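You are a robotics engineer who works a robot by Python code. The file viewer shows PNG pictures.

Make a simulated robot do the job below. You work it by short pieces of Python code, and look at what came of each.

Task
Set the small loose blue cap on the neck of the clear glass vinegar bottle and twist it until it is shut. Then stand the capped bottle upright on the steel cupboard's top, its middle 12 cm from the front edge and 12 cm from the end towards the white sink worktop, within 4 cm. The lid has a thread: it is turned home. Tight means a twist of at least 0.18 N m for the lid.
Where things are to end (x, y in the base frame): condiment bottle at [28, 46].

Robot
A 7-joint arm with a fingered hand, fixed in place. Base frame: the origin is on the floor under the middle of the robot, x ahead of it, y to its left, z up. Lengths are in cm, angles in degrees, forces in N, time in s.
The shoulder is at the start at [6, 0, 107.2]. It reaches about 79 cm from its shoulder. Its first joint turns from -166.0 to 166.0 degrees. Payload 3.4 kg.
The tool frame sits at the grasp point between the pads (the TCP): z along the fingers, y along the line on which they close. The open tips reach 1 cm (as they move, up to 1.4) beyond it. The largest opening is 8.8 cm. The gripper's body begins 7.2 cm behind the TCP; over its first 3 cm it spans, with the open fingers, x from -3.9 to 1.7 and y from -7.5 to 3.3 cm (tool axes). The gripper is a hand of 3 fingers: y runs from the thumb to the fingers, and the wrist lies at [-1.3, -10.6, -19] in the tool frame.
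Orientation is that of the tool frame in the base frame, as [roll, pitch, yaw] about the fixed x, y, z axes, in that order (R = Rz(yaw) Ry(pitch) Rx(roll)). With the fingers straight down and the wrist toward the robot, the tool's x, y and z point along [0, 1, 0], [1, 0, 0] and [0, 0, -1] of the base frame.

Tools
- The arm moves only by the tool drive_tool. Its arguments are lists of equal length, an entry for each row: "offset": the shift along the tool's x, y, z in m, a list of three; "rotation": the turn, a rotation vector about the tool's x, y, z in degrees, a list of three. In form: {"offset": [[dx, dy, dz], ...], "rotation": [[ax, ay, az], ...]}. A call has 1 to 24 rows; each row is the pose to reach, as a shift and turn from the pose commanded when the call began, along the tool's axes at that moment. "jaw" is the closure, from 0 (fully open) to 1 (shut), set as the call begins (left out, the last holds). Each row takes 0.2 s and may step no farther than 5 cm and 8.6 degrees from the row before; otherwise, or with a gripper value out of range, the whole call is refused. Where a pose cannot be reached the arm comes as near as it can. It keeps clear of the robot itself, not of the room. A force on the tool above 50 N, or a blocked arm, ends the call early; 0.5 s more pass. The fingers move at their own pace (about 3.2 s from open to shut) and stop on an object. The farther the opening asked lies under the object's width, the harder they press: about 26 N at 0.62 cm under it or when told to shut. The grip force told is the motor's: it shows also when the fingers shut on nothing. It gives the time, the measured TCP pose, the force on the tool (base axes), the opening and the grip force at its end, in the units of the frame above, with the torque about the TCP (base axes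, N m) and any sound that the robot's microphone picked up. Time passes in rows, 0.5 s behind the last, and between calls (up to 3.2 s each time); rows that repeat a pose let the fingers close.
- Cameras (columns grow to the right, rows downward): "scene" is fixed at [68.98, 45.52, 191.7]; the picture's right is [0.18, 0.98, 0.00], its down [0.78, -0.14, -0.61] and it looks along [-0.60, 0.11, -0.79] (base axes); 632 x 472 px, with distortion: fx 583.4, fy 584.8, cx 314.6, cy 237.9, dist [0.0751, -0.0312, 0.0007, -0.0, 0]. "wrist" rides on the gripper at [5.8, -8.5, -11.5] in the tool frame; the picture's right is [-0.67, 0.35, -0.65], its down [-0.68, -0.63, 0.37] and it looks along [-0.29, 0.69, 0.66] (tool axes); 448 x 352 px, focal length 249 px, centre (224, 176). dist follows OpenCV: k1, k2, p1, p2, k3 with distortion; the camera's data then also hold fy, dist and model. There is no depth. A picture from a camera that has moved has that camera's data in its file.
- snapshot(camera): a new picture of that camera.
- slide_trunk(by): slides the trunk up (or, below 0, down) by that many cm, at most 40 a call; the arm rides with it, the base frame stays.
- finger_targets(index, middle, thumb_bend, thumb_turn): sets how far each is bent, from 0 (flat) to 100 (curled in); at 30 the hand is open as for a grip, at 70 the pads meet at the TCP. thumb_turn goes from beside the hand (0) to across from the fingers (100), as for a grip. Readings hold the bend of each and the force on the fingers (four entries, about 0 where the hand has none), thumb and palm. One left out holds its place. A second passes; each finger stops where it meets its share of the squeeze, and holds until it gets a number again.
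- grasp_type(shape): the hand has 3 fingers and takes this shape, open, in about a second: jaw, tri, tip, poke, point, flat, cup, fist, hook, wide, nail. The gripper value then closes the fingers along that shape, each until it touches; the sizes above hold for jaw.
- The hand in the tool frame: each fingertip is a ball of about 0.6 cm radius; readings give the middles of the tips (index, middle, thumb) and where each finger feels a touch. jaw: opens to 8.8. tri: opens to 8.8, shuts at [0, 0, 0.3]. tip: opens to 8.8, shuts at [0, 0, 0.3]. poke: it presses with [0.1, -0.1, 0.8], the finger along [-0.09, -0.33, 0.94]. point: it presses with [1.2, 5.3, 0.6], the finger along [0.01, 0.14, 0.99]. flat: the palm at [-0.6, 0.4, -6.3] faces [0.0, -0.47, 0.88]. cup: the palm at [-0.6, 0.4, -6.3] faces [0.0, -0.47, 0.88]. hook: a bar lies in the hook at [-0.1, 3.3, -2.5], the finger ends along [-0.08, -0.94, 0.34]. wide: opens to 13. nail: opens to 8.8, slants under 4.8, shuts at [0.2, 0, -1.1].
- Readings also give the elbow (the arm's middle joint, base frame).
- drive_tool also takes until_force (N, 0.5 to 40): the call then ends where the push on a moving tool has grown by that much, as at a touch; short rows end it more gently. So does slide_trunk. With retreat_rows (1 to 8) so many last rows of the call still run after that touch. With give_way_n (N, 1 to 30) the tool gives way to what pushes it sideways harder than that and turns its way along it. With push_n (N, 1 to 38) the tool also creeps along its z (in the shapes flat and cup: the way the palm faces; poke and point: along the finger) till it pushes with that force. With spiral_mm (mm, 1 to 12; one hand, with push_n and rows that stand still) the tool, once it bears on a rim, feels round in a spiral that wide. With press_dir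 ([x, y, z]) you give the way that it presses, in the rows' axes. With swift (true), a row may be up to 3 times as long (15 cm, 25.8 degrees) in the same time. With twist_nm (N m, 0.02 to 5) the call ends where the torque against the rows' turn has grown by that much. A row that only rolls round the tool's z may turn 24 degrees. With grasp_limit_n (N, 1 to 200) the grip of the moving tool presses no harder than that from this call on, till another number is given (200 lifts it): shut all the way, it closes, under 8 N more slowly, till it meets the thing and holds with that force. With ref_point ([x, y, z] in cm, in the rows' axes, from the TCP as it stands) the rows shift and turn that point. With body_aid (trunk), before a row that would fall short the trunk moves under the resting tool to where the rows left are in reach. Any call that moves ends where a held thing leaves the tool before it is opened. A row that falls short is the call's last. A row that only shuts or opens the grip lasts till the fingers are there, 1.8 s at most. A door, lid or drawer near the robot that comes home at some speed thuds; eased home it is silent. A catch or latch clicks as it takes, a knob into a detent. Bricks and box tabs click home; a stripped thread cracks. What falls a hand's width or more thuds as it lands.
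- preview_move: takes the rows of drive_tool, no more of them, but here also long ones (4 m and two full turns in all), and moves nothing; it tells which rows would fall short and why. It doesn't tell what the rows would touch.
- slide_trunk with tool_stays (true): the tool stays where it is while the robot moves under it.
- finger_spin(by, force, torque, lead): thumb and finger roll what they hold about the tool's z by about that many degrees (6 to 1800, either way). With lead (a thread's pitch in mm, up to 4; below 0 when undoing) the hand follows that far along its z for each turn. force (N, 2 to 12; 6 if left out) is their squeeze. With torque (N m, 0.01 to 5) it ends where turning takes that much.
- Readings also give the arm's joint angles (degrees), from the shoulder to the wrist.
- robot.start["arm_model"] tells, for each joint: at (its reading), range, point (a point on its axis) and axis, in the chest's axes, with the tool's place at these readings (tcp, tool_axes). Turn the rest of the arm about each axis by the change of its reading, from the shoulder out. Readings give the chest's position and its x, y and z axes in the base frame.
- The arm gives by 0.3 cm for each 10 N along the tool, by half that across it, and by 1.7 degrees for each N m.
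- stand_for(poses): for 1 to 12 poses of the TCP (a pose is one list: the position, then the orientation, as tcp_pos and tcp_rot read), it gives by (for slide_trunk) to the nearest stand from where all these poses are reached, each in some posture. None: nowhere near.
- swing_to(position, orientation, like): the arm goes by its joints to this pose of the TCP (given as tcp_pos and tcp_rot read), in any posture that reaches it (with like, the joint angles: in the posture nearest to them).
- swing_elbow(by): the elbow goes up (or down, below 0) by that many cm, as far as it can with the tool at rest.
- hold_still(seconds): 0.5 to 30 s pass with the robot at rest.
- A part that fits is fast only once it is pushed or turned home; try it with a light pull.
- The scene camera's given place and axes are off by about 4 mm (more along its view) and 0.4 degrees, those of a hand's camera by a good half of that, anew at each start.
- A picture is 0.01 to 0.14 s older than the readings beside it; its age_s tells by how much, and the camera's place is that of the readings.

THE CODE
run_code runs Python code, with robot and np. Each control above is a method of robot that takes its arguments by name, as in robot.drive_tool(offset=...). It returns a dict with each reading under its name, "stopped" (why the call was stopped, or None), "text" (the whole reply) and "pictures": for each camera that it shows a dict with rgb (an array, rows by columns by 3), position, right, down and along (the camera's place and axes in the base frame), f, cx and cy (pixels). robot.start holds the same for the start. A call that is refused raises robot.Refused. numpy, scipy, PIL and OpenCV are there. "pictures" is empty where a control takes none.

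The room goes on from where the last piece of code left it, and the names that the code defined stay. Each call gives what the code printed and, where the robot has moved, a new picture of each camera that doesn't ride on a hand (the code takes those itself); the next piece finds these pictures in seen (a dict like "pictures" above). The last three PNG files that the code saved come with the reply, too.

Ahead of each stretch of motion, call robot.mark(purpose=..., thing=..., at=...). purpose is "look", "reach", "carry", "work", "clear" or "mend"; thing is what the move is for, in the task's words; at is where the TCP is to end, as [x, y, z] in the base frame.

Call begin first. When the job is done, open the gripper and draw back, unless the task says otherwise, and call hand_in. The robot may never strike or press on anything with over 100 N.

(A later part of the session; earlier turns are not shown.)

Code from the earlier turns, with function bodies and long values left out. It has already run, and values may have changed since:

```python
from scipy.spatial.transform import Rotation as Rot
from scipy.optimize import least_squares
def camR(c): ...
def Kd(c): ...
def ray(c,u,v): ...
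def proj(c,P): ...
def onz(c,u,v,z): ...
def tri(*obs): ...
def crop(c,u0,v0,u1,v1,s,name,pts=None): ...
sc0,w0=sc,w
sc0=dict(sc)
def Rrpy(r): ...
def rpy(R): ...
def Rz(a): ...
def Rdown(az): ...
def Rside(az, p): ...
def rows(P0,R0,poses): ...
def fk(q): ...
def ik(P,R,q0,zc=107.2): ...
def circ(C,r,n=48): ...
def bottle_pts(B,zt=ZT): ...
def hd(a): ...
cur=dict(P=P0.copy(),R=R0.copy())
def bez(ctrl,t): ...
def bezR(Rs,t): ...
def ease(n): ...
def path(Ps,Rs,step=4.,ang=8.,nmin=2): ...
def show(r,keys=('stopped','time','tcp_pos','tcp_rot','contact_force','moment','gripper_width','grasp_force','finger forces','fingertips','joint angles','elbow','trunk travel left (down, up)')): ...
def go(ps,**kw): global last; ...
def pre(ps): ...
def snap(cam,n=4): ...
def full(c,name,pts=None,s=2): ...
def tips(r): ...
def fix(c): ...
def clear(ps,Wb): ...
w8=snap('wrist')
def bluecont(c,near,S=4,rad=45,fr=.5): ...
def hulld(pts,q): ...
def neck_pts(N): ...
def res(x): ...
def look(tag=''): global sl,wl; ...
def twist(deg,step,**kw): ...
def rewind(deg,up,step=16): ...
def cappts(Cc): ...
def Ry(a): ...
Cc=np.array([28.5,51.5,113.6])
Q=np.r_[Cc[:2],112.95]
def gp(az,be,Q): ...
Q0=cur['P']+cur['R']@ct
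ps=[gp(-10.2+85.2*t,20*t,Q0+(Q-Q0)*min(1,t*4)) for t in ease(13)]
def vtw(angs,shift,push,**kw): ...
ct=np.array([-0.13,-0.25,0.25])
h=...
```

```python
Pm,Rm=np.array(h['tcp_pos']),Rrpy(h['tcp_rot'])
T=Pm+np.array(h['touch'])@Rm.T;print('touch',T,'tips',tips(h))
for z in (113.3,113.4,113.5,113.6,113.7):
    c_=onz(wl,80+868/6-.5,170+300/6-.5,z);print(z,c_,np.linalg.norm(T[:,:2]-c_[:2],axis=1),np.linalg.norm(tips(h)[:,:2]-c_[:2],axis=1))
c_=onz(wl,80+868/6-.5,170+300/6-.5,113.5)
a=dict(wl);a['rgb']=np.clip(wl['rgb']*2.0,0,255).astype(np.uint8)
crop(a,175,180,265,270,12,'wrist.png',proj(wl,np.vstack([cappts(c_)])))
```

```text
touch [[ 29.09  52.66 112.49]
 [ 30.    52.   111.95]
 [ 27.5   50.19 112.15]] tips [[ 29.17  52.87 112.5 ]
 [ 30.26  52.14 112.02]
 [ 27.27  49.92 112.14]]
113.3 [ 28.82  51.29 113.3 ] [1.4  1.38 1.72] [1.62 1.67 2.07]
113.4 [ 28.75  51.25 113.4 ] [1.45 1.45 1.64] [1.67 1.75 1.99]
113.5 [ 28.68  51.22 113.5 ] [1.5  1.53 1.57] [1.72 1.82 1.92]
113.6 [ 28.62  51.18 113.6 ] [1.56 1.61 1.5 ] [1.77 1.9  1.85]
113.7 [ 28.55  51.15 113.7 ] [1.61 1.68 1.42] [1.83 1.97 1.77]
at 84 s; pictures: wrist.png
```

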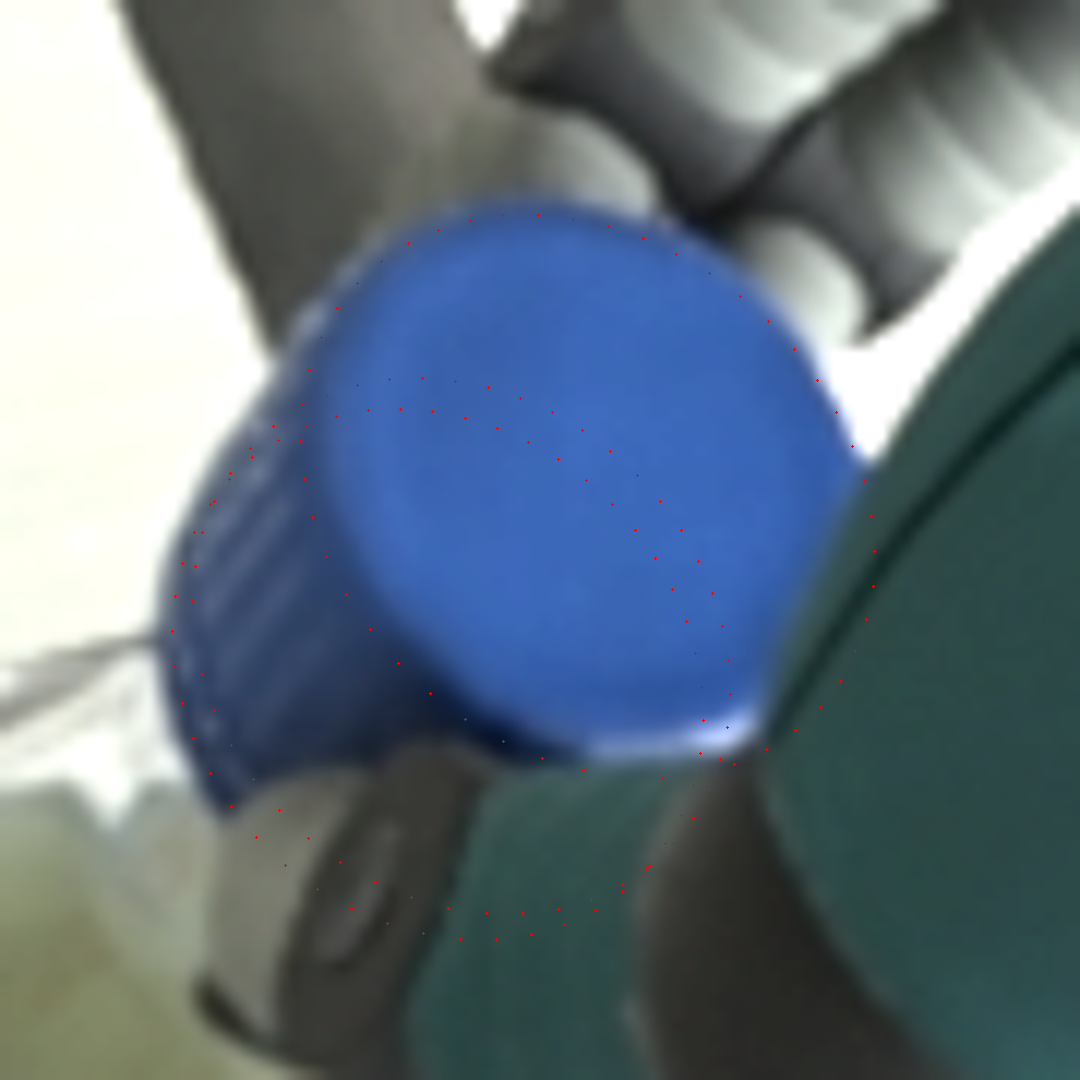

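```python
cur.update(P=Pm,R=Rm);P,R=Pm,Rm
r=go([(P+d_,R) for d_ in np.array([[0,-.1,.7],[0,-.2,1.4],[0.02,-.28,1.9],[.05,-.4,2.3],[.08,-.52,2.6]])],jaw=0.53)
cur.update(P=np.array(r['tcp_pos']),R=Rrpy(r['tcp_rot']))
look()
k=bluecont(wl,proj(wl,cur['P'])[0],rad=55);k=k[hulld(k,k)>-.2][::3]
f=least_squares(lambda x:hulld(proj(wl,cappts(np.r_[x,113.58])),k),[28.6,51.3],loss='cauchy',f_scale=.4,diff_step=1e-4);print(f.x)
Cc=np.r_[f.x,113.58]
a=dict(wl);a['rgb']=np.clip(wl['rgb']*1.3,0,255).astype(np.uint8)
crop(a,130,180,260,290,8,'wrist.png',proj(wl,cappts(Cc)));print(tips(r))
```

```text
time: 85.7
tcp_pos: [28.64, 51.29, 113.14]
tcp_rot: [-179.9, -19.8, 130.3]
contact_force: [-0.4, -0.7, 0.2]
moment: [-0.04, 0.04, -0.02]
gripper_width: 4.14
grasp_force: 0.1
shape: jaw
bend: [51.0, 52.0, 51.0, 100.0]
finger forces: [0.0, 0.1, 0.0, 0.0, 0.0, 0.0]
fingertips: [[0.49, 2.73, 0.4], [-1.02, 2.57, 0.28], [-0.16, -2.8, 0.25]]
joint angles: [-22.0, 29.7, 56.4, 83.8, -39.8, 40.4, 53.7]
elbow: [18.51, 8.19, 133.41]
joints allow a turn about the tool's z of: [60.0, -100.0]
trunk travel left (down, up): [-58.8, 0.2]
chest position: [-0.06, 0.18, 111.49]
chest axes: [[1.0, 0.0, 0.0004], [0.0, 1.0, -0.0012], [-0.0004, 0.0012, 1.0]]
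[28.42 51.27]
[[ 30.33  53.51 112.93]
 [ 31.16  52.29 112.53]
 [ 26.55  49.43 112.86]]
at 86 s; pictures: scene, c.png, wrist.png
```

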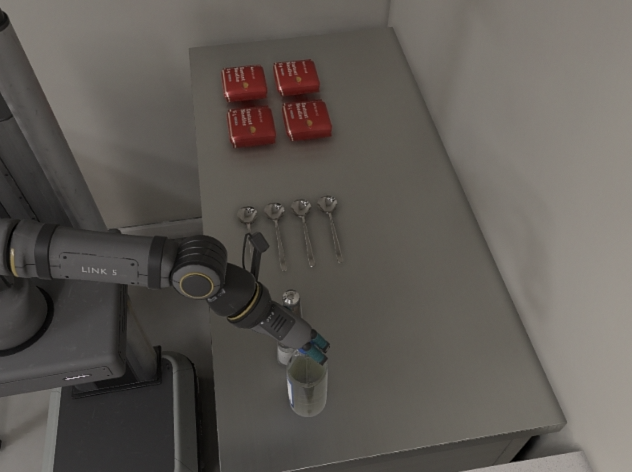

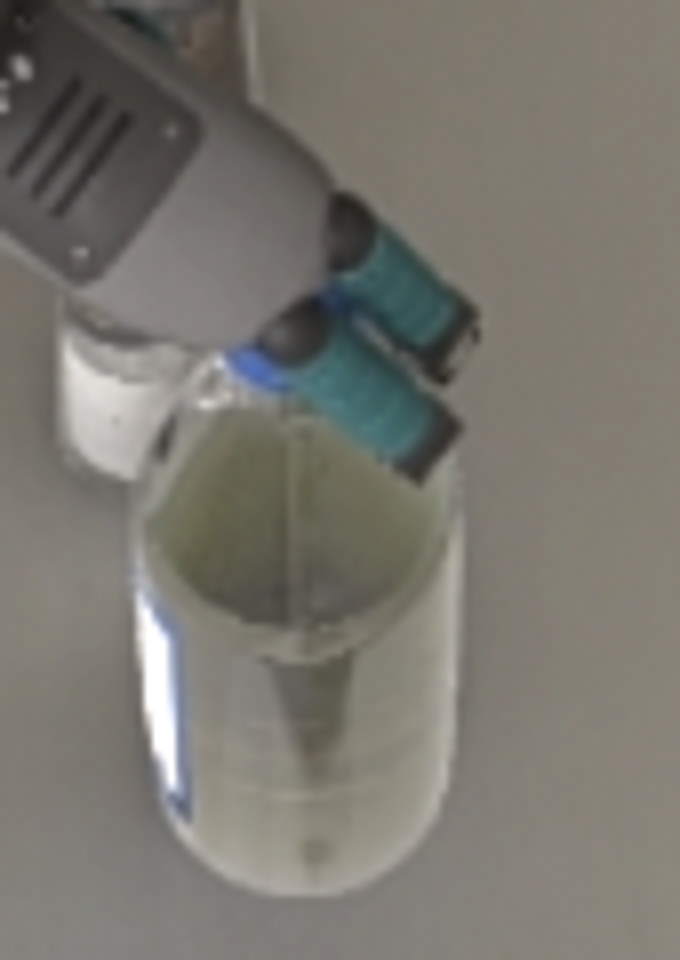

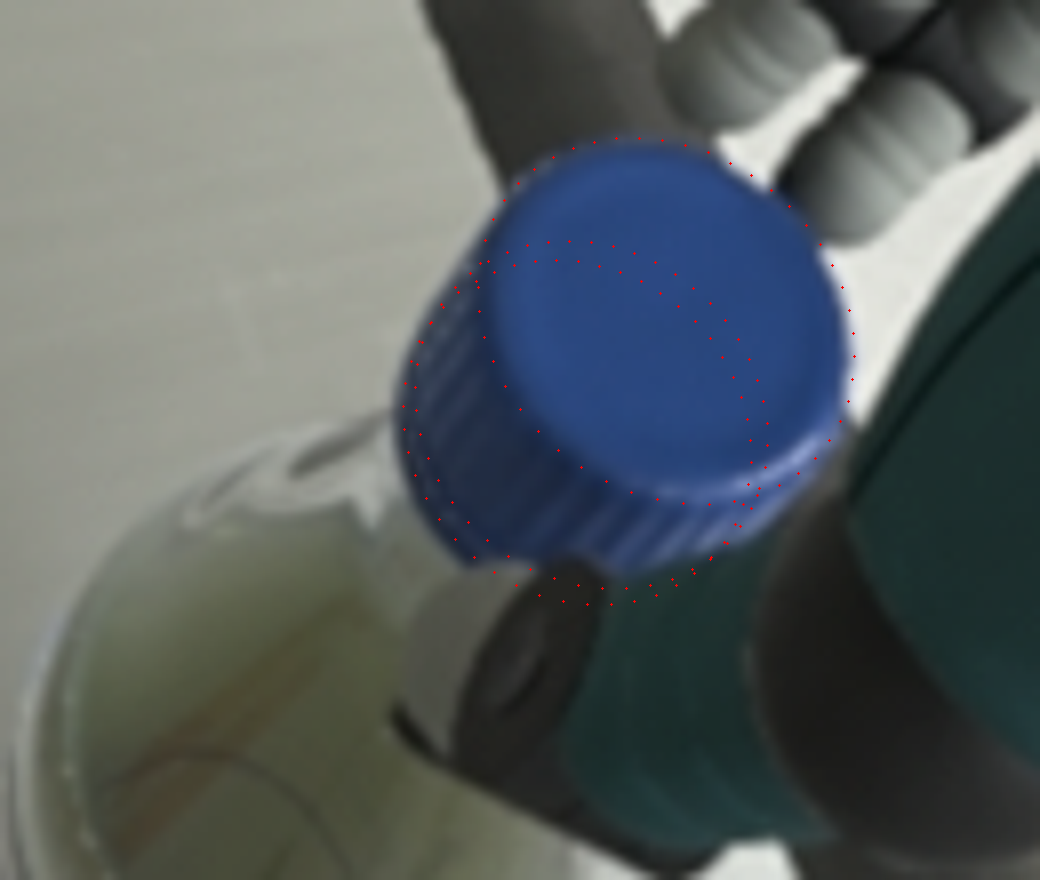

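```python
r=go([(cur['P']+[-0.09,0,0.34],cur['R'])]*10,jaw=1.0)
print((np.array(r['tcp_pos'])+np.array(r['touch'])@Rrpy(r['tcp_rot']).T))
if r['gripper_width']>1.8 and min(r['finger forces'][:2])>4:
    ct=np.array([-0.13,(r['fingertips'][0][1]+r['fingertips'][2][1])/2+.05,0.25])
    r=vtw([.5,1.5,3,5.5,8.5,11.5,14.5,17.5,20.5,23,25.5,27,28],[0.14,0.28,0],35,twist_nm=0.28)
    for i in range(2):
        h=robot.hold_still(seconds=0.5);print(h['moment'],h.get('mean force'))
    print((np.array(h['tcp_pos'])+np.array(h['touch'])@Rrpy(h['tcp_rot']).T))
look()
```

```text
time: 87.9
tcp_pos: [28.6, 51.27, 113.64]
tcp_rot: [-179.9, -19.8, 130.3]
contact_force: [1.3, 0.6, 1.6]
mean force: [0.18, 0.46, 0.59]
moment: [0.0, 0.02, 0.05]
gripper_width: 2.07
grasp_force: 26.1
shape: jaw
bend: [59.0, 60.0, 59.0, 100.0]
finger forces: [18.4, 9.0, 0.1, 0.0, 25.0, 0.0]
fingertips: [[0.27, 1.72, 0.27], [-0.99, 1.73, 0.36], [-0.03, -1.94, 0.3]]
touch: [[0.26, 1.5, 0.33], [-0.88, 1.43, 0.41], [-0.02, -1.54, 0.27]]
joint angles: [-22.0, 29.5, 56.6, 83.3, -39.4, 40.9, 53.5]
elbow: [18.52, 8.19, 133.34]
joints allow a turn about the tool's z of: [60.0, -100.0]
trunk travel left (down, up): [-58.8, 0.2]
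chest position: [-0.06, 0.18, 111.49]
chest axes: [[1.0, 0.0, 0.0004], [0.0, 1.0, -0.0012], [-0.0004, 0.0012, 1.0]]
[[ 29.51  52.51 113.42]
 [ 30.14  51.67 112.95]
 [ 27.38  50.33 113.38]]
time: 92.2
tcp_pos: [28.64, 51.37, 112.97]
tcp_rot: [179.0, -20.6, 102.9]
contact_force: [1.7, 2.3, 34.5]
moment: [-0.04, -0.06, 0.15]
gripper_width: 2.34
grasp_force: 25.9
shape: jaw
bend: [61.0, 60.0, 60.0, 100.0]
finger forces: [20.8, 11.9, 0.0, 0.0, 27.9, 0.0]
fingertips: [[0.37, 1.62, 0.38], [-0.7, 1.79, 0.21], [-0.38, -1.79, 0.23]]
touch: [[0.31, 1.34, 0.18], [-0.8, 1.45, 0.25], [-0.39, -1.5, 0.22]]
joint angles: [-42.2, 25.8, 38.9, 82.8, -53.9, 50.7, 93.6]
elbow: [14.68, 10.81, 133.95]
joints allow a turn about the tool's z of: [50.0, -140.0]
trunk travel left (down, up): [-58.8, 0.2]
chest position: [-0.25, -0.11, 111.55]
chest axes: [[1.0, 0.0, 0.0019], [0.0, 1.0, 0.0009], [-0.0019, -0.0009, 1.0]]
[-0.03, -0.06, 0.19] [1.06, 2.41, 34.7]
[-0.08, -0.09, 0.17] [1.12, 2.41, 34.51]
[[ 29.95  52.   112.89]
 [ 30.3   51.07 112.53]
 [ 27.32  50.72 112.66]]
at 93 s; pictures: scene, wrist.png, c.png
```

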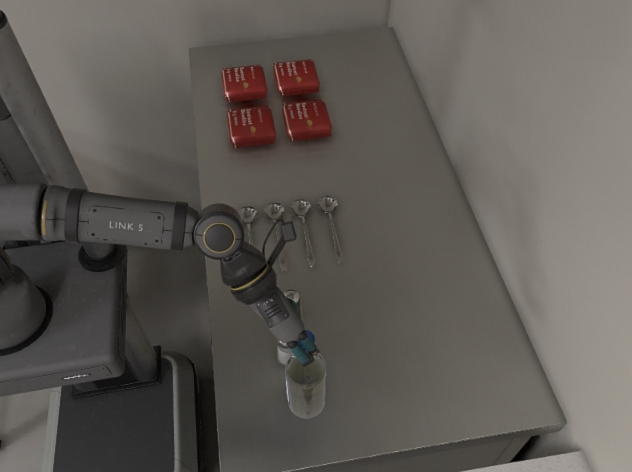

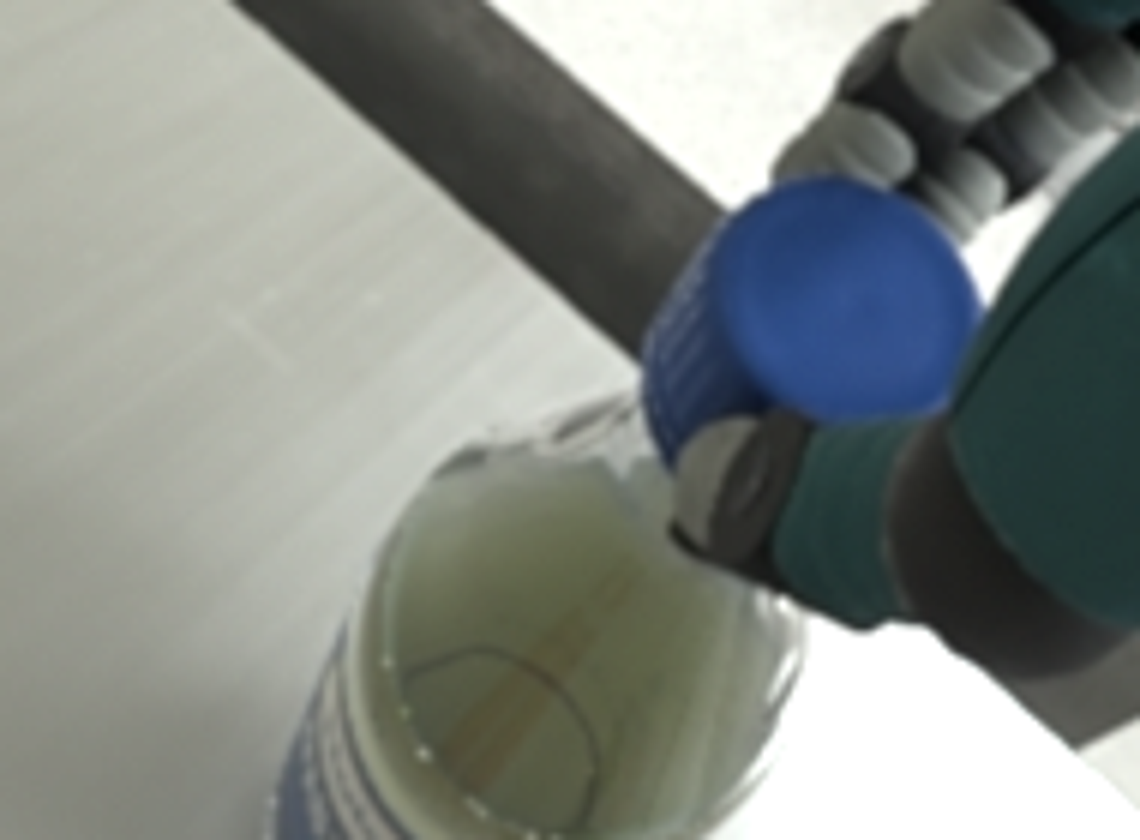

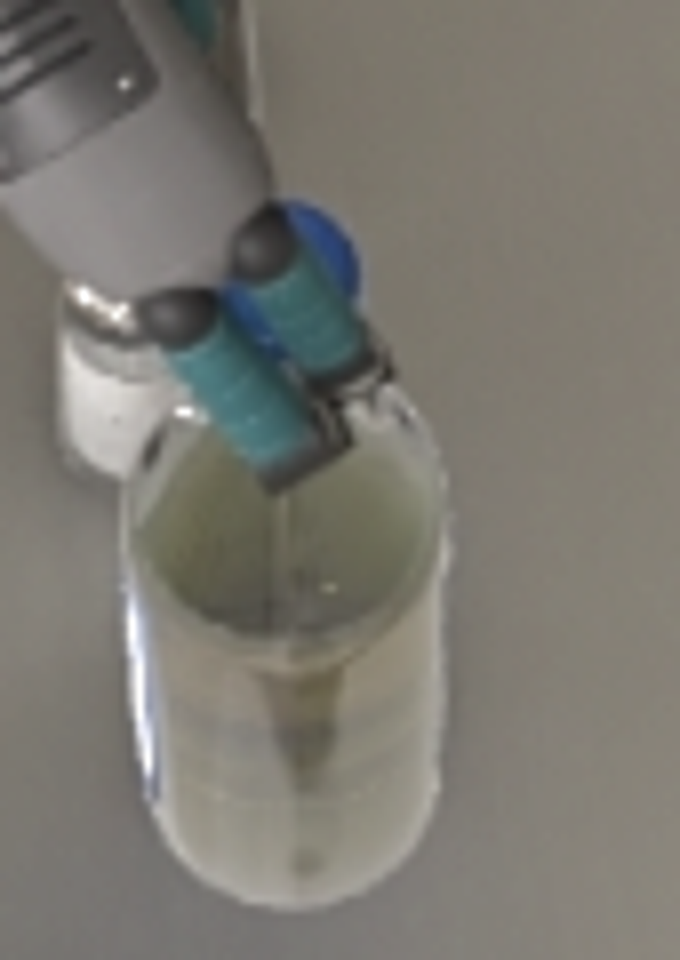

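```python
def vtw2(angs,s1,s2,push,**kw):
    P,R=cur['P'],cur['R'];Qc=P+R@ct
    ps=[(Qc+Rz(-a)@(P-Qc)+np.array(s1)*min(1,(i+1)/2)+np.array(s2)*a/angs[-1],Rz(-a)@R) for i,a in enumerate(angs)]
    return go(ps,push_n=push,press_dir=(R.T@[0,0,-1]).tolist(),**kw)
ct=np.array([-0.28,-0.03,0.25])
r=vtw2([.5,1.5,3,5,7,9,10],[0.04,0.16,0],[0,0.13,0],37,twist_nm=0.13)
for i in range(2):
    h=robot.hold_still(seconds=0.5);print(h['moment'],h.get('mean force'))
print((np.array(h['tcp_pos'])+np.array(h['touch'])@Rrpy(h['tcp_rot']).T))
look()
```

```text
time: 95.0
tcp_pos: [28.83, 51.68, 112.91]
tcp_rot: [179.1, -20.4, 92.9]
contact_force: [0.9, 2.3, 37.5]
moment: [-0.21, -0.08, 0.27]
gripper_width: 2.39
grasp_force: 26.3
shape: jaw
bend: [62.0, 59.0, 60.0, 100.0]
finger forces: [20.6, 12.6, 0.0, 0.0, 29.5, 0.1]
fingertips: [[0.44, 1.45, 0.25], [-0.8, 1.89, 0.14], [-0.65, -1.81, 0.06]]
touch: [[0.35, 1.34, 0.21], [-0.82, 1.65, 0.18], [-0.64, -1.48, 0.15]]
joint angles: [-48.9, 28.8, 35.3, 77.9, -57.2, 59.7, 103.6]
elbow: [13.81, 12.42, 133.29]
joints allow a turn about the tool's z of: [40.0, -160.0]
trunk travel left (down, up): [-58.8, 0.2]
chest position: [-0.28, -0.13, 111.55]
chest axes: [[1.0, 0.0, 0.0021], [0.0, 1.0, 0.0011], [-0.0021, -0.0011, 1.0]]
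[-0.12, -0.08, 0.26] [0.43, 1.99, 38.26]
[-0.13, -0.05, 0.23] [0.34, 2.38, 37.34]
[[ 30.12  52.04 112.89]
 [ 30.41  51.13 112.44]
 [ 27.39  50.97 112.61]]
at 96 s; pictures: scene, wrist.png, c.png
```

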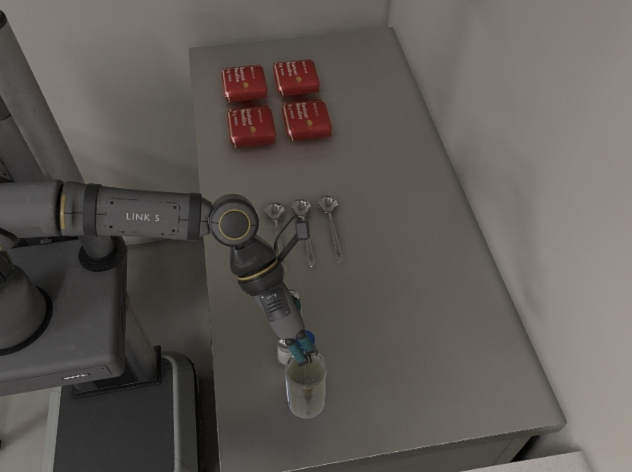

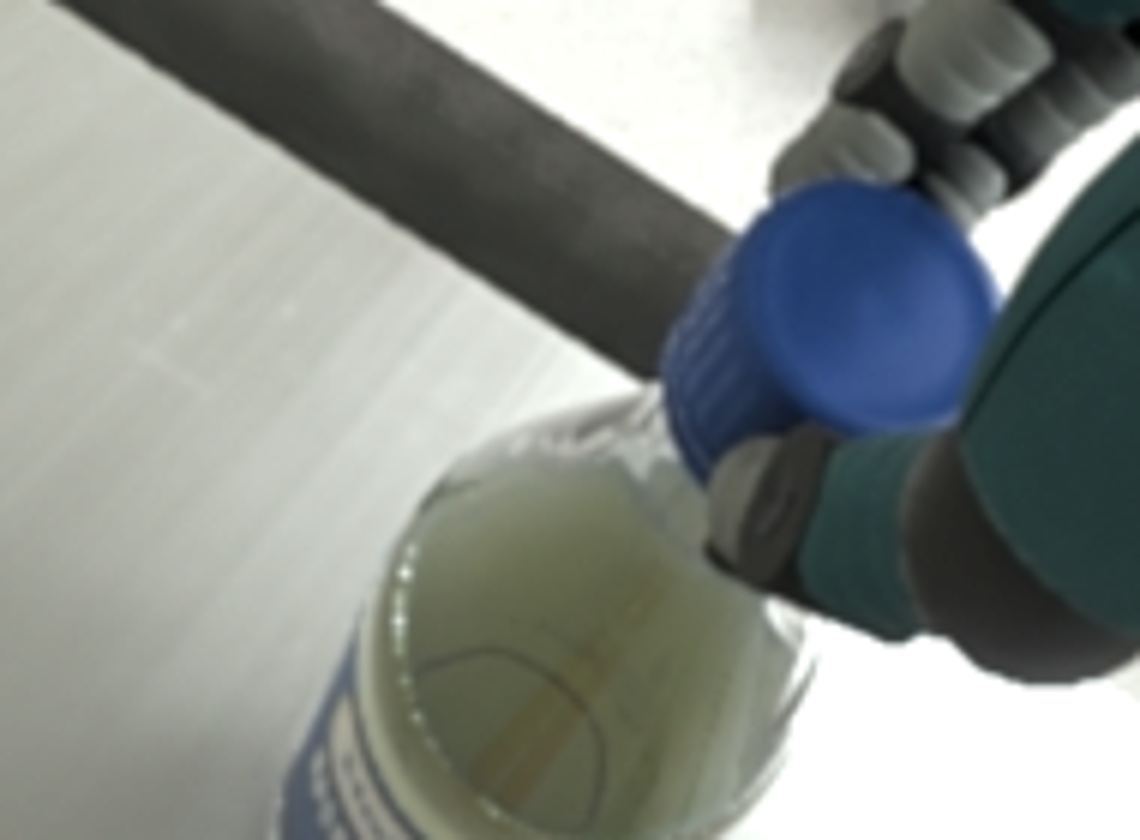

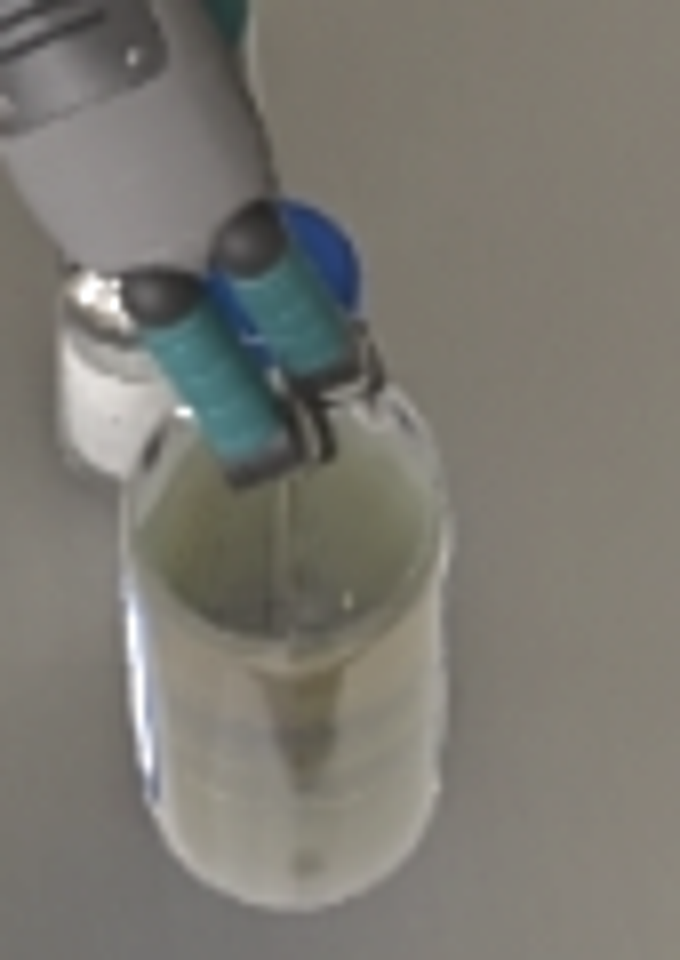

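```python
print('corner',onz(w8,709/2-.5,607/2-.5,90.2),onz(w0,170,151,90.2),onz(fix(sc0),220,470,90.2),onz(fix(sc0),285,470,90.2))
cur.update(P=np.array(h['tcp_pos']),R=Rrpy(h['tcp_rot']));P,R=cur['P'],cur['R']
robot.mark(purpose='carry',thing='capped vinegar bottle',at=[28,46.3,113.4])
r=go([(P+d_,R) for d_ in np.array([[-.03,-.1,.35],[-.06,-.25,.85],[-.1,-.4,1.4],[-.14,-.55,1.95],[-.15,-.62,2.5],[-.16,-.66,3.1],[-.17,-.7,3.7],[-.2,-.8,4.1]])])
cur.update(P=np.array(r['tcp_pos']),R=Rrpy(r['tcp_rot']))
look()
```

```text
corner [39.69 35.01 90.2 ] [39.81 35.05 90.2 ] [37.73 34.97 90.2 ] [39.7  45.57 90.2 ]
time: 98.1
tcp_pos: [28.65, 51.04, 115.1]
tcp_rot: [179.7, -19.8, 92.3]
contact_force: [-0.2, -0.4, -7.4]
moment: [0.01, -0.01, -0.01]
gripper_width: 2.2
grasp_force: 26.0
shape: jaw
bend: [61.0, 59.0, 60.0, 100.0]
finger forces: [16.1, 9.0, 0.1, 0.0, 23.3, 0.0]
fingertips: [[0.3, 1.57, 0.3], [-0.93, 1.95, 0.25], [-0.46, -1.87, 0.22]]
touch: [[0.26, 1.42, 0.27], [-0.92, 1.47, 0.28], [-0.5, -1.47, 0.22]]
joint angles: [-48.3, 26.4, 36.0, 76.2, -54.2, 62.6, 100.4]
elbow: [13.66, 11.64, 133.58]
joints allow a turn about the tool's z of: [40.0, -150.0]
trunk travel left (down, up): [-58.8, 0.2]
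chest position: [-0.04, 0.15, 111.39]
chest axes: [[1.0, 0.0, 0.0003], [0.0, 1.0, -0.0018], [-0.0003, 0.0018, 1.0]]
at 98 s; pictures: scene, wrist.png, c.png
```

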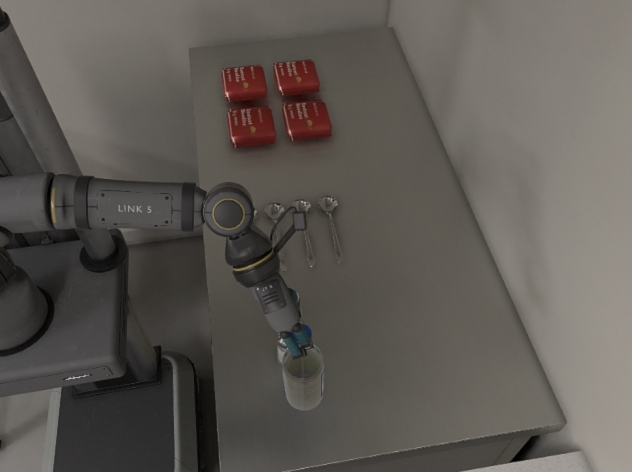

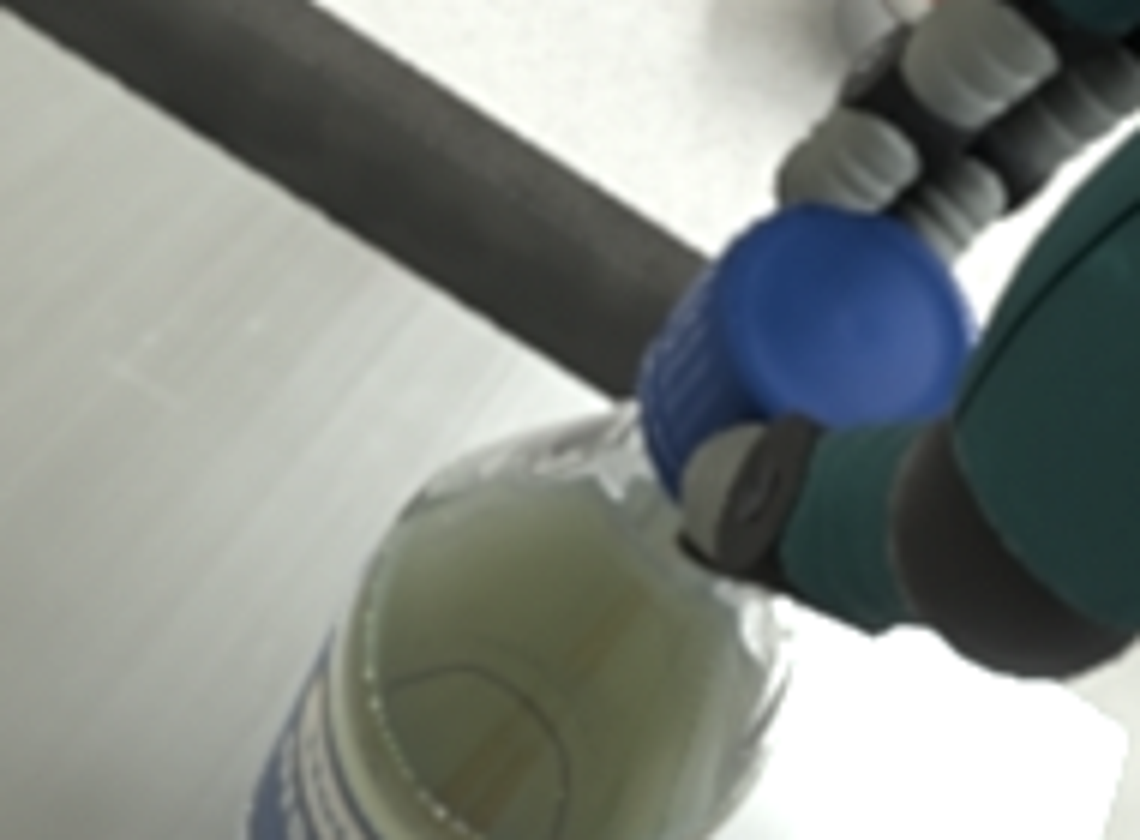

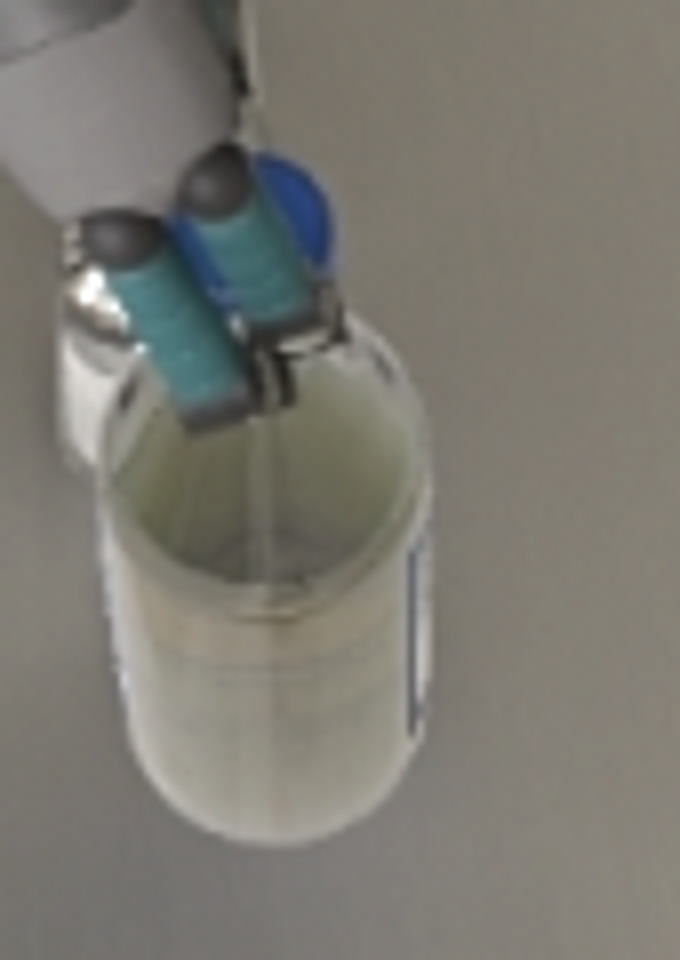

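```python
R=cur['R'];Tg=np.array([27.85,46.85,114.1])
r=go(path([[28.3,49,115.3],[Tg[0],Tg[1],115.2],Tg],[R],step=1.0))
r=go([(Tg-[0,0,dz],R) for dz in np.arange(.15,1.6,.15)],until_force=6.5)
look()
```

```text
time: 100.2
tcp_pos: [27.88, 46.89, 114.13]
tcp_rot: [179.7, -19.8, 92.3]
contact_force: [0.0, 0.1, -7.7]
moment: [0.04, -0.03, -0.01]
gripper_width: 2.2
grasp_force: 26.1
shape: jaw
bend: [62.0, 59.0, 60.0, 100.0]
finger forces: [16.3, 9.3, 0.0, 0.0, 23.6, 0.1]
fingertips: [[0.3, 1.57, 0.3], [-0.93, 1.95, 0.25], [-0.65, -1.92, 0.21]]
touch: [[0.2, 1.31, 0.21], [-0.9, 1.56, 0.33], [-0.66, -1.59, 0.14]]
joint angles: [-42.8, 16.0, 36.4, 91.3, -50.1, 56.0, 102.5]
elbow: [11.75, 8.25, 135.79]
joints allow a turn about the tool's z of: [70.0, -40.0]
trunk travel left (down, up): [-58.8, 0.2]
chest position: [-0.04, 0.15, 111.39]
chest axes: [[1.0, 0.0, 0.0004], [0.0, 1.0, -0.0017], [-0.0004, 0.0017, 1.0]]
time: 102.4
tcp_pos: [27.87, 46.68, 113.45]
tcp_rot: [179.8, -19.8, 92.1]
contact_force: [-0.7, -0.2, -4.6]
moment: [0.02, -0.01, -0.01]
gripper_width: 2.19
grasp_force: 26.2
shape: jaw
bend: [62.0, 59.0, 60.0, 100.0]
finger forces: [15.7, 10.6, 0.1, 0.0, 25.1, 0.0]
fingertips: [[0.3, 1.57, 0.3], [-0.93, 1.88, 0.29], [-0.85, -1.77, 0.09]]
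touch: [[0.13, 1.3, 0.18], [-0.98, 1.66, 0.29], [-0.8, -1.52, 0.1]]
joint angles: [-43.0, 16.2, 36.0, 92.1, -50.7, 55.3, 103.3]
elbow: [11.77, 8.3, 136.08]
joints allow a turn about the tool's z of: [70.0, -40.0]
trunk travel left (down, up): [-58.9, 0.1]
chest position: [-0.06, 0.13, 111.38]
chest axes: [[1.0, 0.0, 0.0005], [0.0, 1.0, -0.0015], [-0.0005, 0.0015, 1.0]]
stopped in row 8: the force on the tool changed by as much as was asked; the commanded pose now lies on the row's line, as far along as the tool got
at 102 s; pictures: scene, wrist.png, c.png
```

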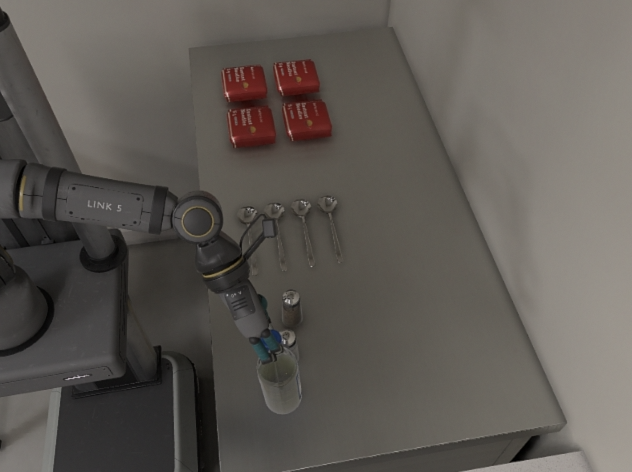

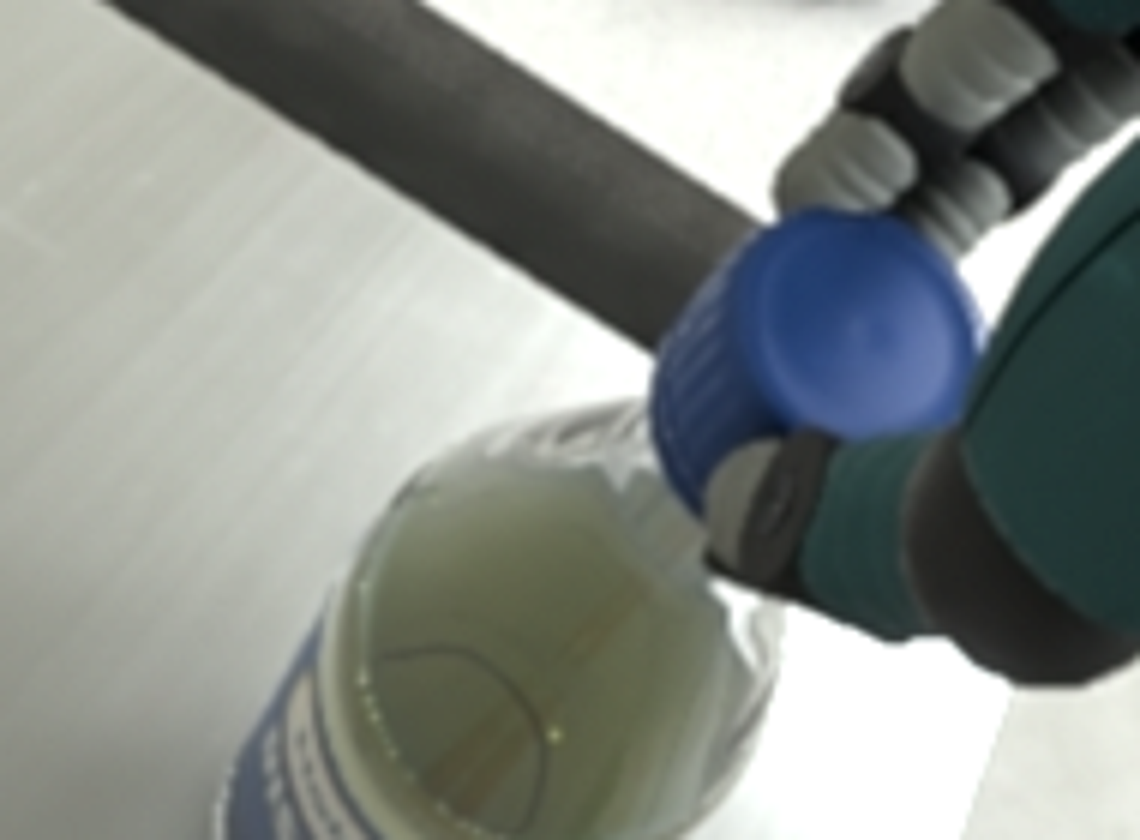

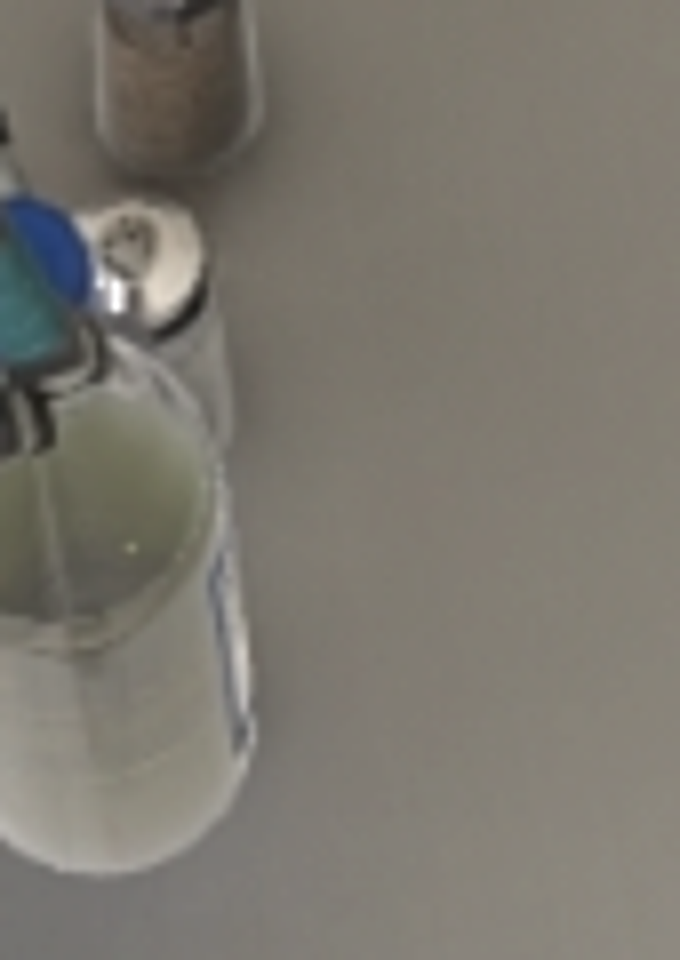

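```python
top=onz(wl,80+858/6-.5,170+340/6-.5,113.58);print(top)
b=dict(sl);b['rgb']=np.clip(sl['rgb']*1.6,0,255).astype(np.uint8)
crop(b,240,305,325,425,8,'c.png',proj(sl,np.vstack([cappts(top),circ([*top[:2],103],3.15),circ([*top[:2],90.7],3.15)])))
```

```text
[ 27.93  46.21 113.58]
at 102 s; pictures: c.png
```

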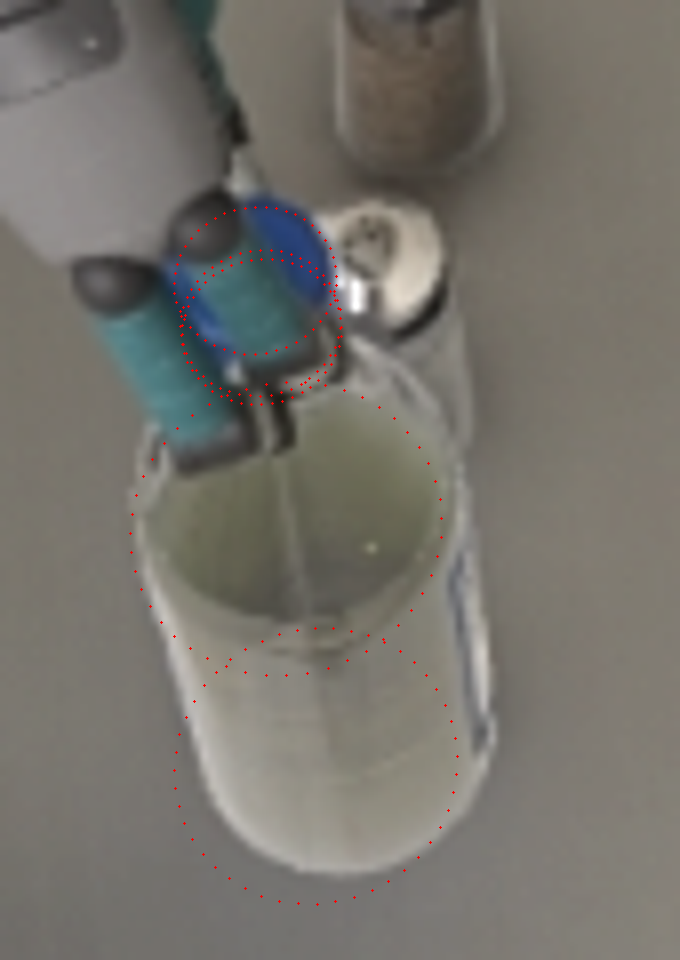

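```python
R=cur['R']
r=go(path([cur['P']+[-0.45,0.75,-0.3]],[R],step=0.4))
End=np.array([20,37,126.])
robot.mark(purpose='clear',thing='capped vinegar bottle',at=End.tolist())
r=go([(cur['P'],R)],jaw=0.4)
if max(r['finger forces'])<.6 and r['gripper_width']>4.5:
    ps=path([cur['P']+[0,0,7],End],[R],step=3.5)
    if pre(ps): r=go(ps,jaw=0.0)
look()
Bf=np.array([27.5,46.9,113.58])
b=dict(sl);b['rgb']=np.clip(sl['rgb']*1.6,0,255).astype(np.uint8)
crop(b,240,305,325,425,8,'c.png',proj(sl,np.vstack([cappts(Bf),circ([*Bf[:2],90.7],3.15)])))
full(wl,'wrist.png',proj(wl,circ(Bf,1.5)))
```

```text
time: 103.6
tcp_pos: [27.41, 47.53, 113.34]
tcp_rot: [179.7, -19.8, 92.1]
contact_force: [-0.3, -0.1, 0.7]
moment: [-0.03, -0.03, 0.01]
gripper_width: 2.14
grasp_force: 26.1
shape: jaw
bend: [62.0, 59.0, 60.0, 100.0]
finger forces: [15.8, 10.3, 0.1, 0.1, 24.8, 0.0]
fingertips: [[0.28, 1.55, 0.34], [-1.02, 1.86, 0.3], [-0.75, -1.9, 0.17]]
touch: [[0.18, 1.26, 0.17], [-0.97, 1.49, 0.28], [-0.8, -1.52, 0.13]]
joint angles: [-44.6, 17.8, 36.0, 90.6, -52.0, 56.4, 104.5]
elbow: [12.14, 8.95, 135.6]
joints allow a turn about the tool's z of: [70.0, -40.0]
trunk travel left (down, up): [-58.9, 0.1]
chest position: [-0.08, 0.11, 111.4]
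chest axes: [[1.0, 0.0, 0.0007], [0.0, 1.0, -0.0013], [-0.0007, 0.0013, 1.0]]
time: 106.0
tcp_pos: [27.31, 47.63, 113.53]
tcp_rot: [179.7, -19.8, 92.1]
contact_force: [0.0, 0.3, -0.2]
mean force: [-0.24, -0.05, -1.39]
moment: [0.0, 0.01, -0.01]
gripper_width: 5.1
grasp_force: 0.1
shape: jaw
bend: [47.0, 46.0, 48.0, 100.0]
finger forces: [0.0, 0.0, 0.0, 0.0, 0.0, 0.0]
fingertips: [[0.49, 3.24, 0.32], [-0.83, 3.16, 0.32], [-0.1, -3.22, 0.14]]
joint angles: [-44.6, 17.9, 36.0, 90.3, -51.8, 56.6, 104.3]
elbow: [12.02, 8.74, 135.42]
joints allow a turn about the tool's z of: [70.0, -40.0]
trunk travel left (down, up): [-58.9, 0.1]
chest position: [-0.07, 0.1, 111.39]
chest axes: [[1.0, 0.0, 0.0006], [0.0, 1.0, -0.0012], [-0.0006, 0.0012, 1.0]]
9 every row is in reach
time: 109.0
tcp_pos: [19.92, 37.03, 126.06]
tcp_rot: [179.6, -19.9, 92.2]
contact_force: [-0.2, 0.2, 0.5]
moment: [-0.03, -0.02, 0.01]
gripper_width: 8.21
grasp_force: 0.1
shape: jaw
bend: [31.0, 30.0, 34.0, 98.0]
finger forces: [0.1, 0.1, 0.1, 0.0, 0.1, 0.0]
fingertips: [[0.46, 4.93, 0.27], [-0.92, 4.97, 0.27], [-0.01, -5.0, 0.1]]
joint angles: [-40.1, -14.0, 34.8, 96.9, -24.5, 67.7, 84.6]
elbow: [2.09, -0.43, 137.64]
joints allow a turn about the tool's z of: [60.0, -180.0]
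trunk travel left (down, up): [-58.9, 0.1]
chest position: [-0.01, 0.07, 111.39]
chest axes: [[1.0, 0.0, 0.0009], [0.0, 1.0, -0.0009], [-0.0009, 0.0009, 1.0]]
at 114 s; pictures: scene, c.png, wrist.png
```

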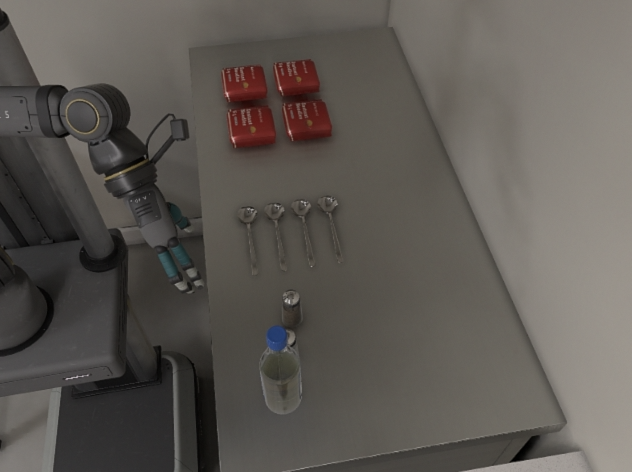

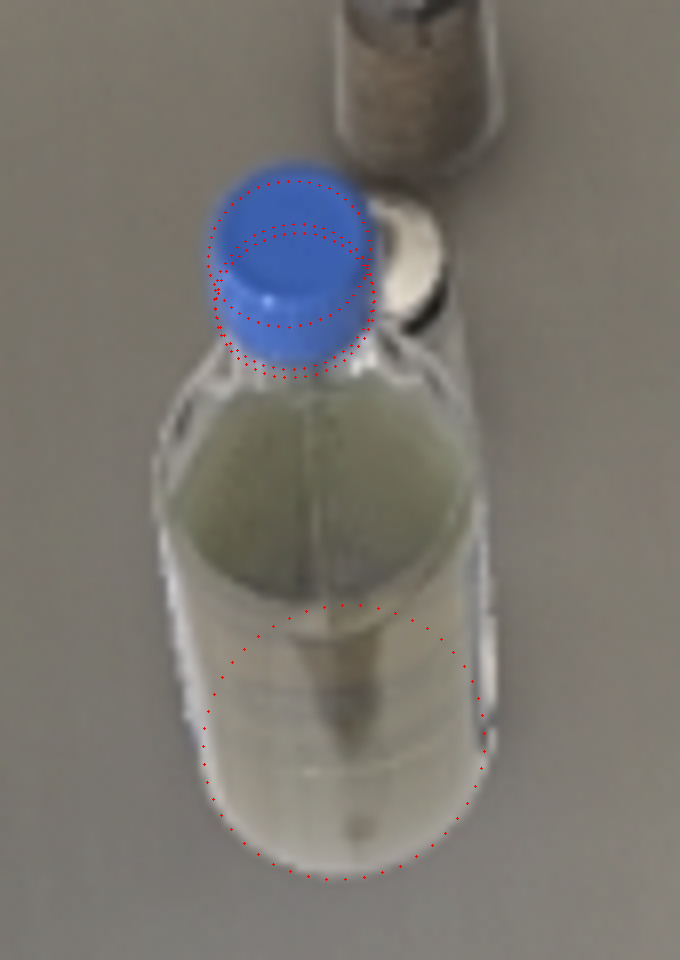

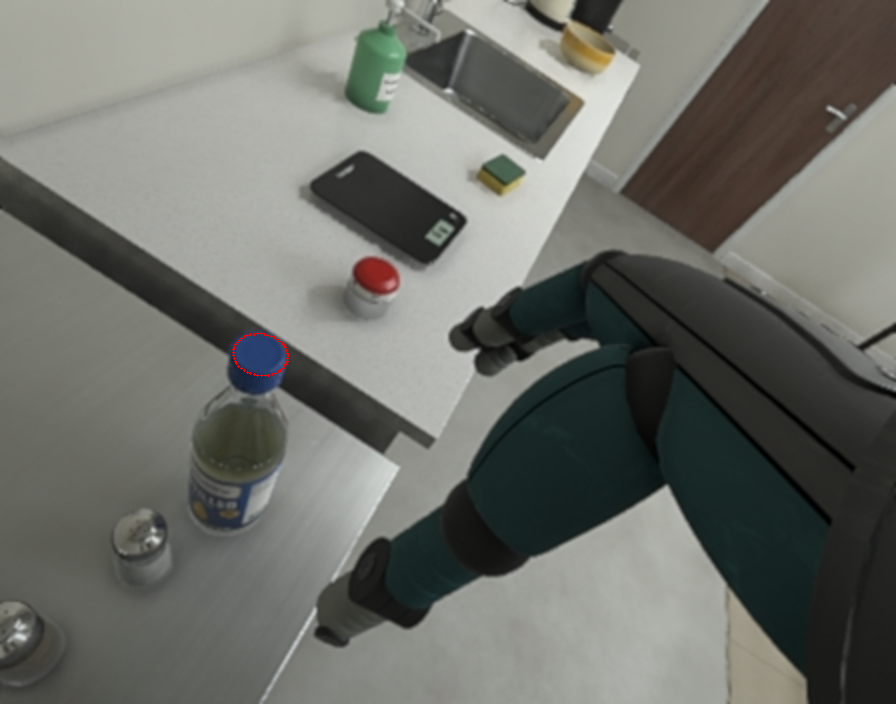

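Request:
hand_in()

```text
Handed in.
```

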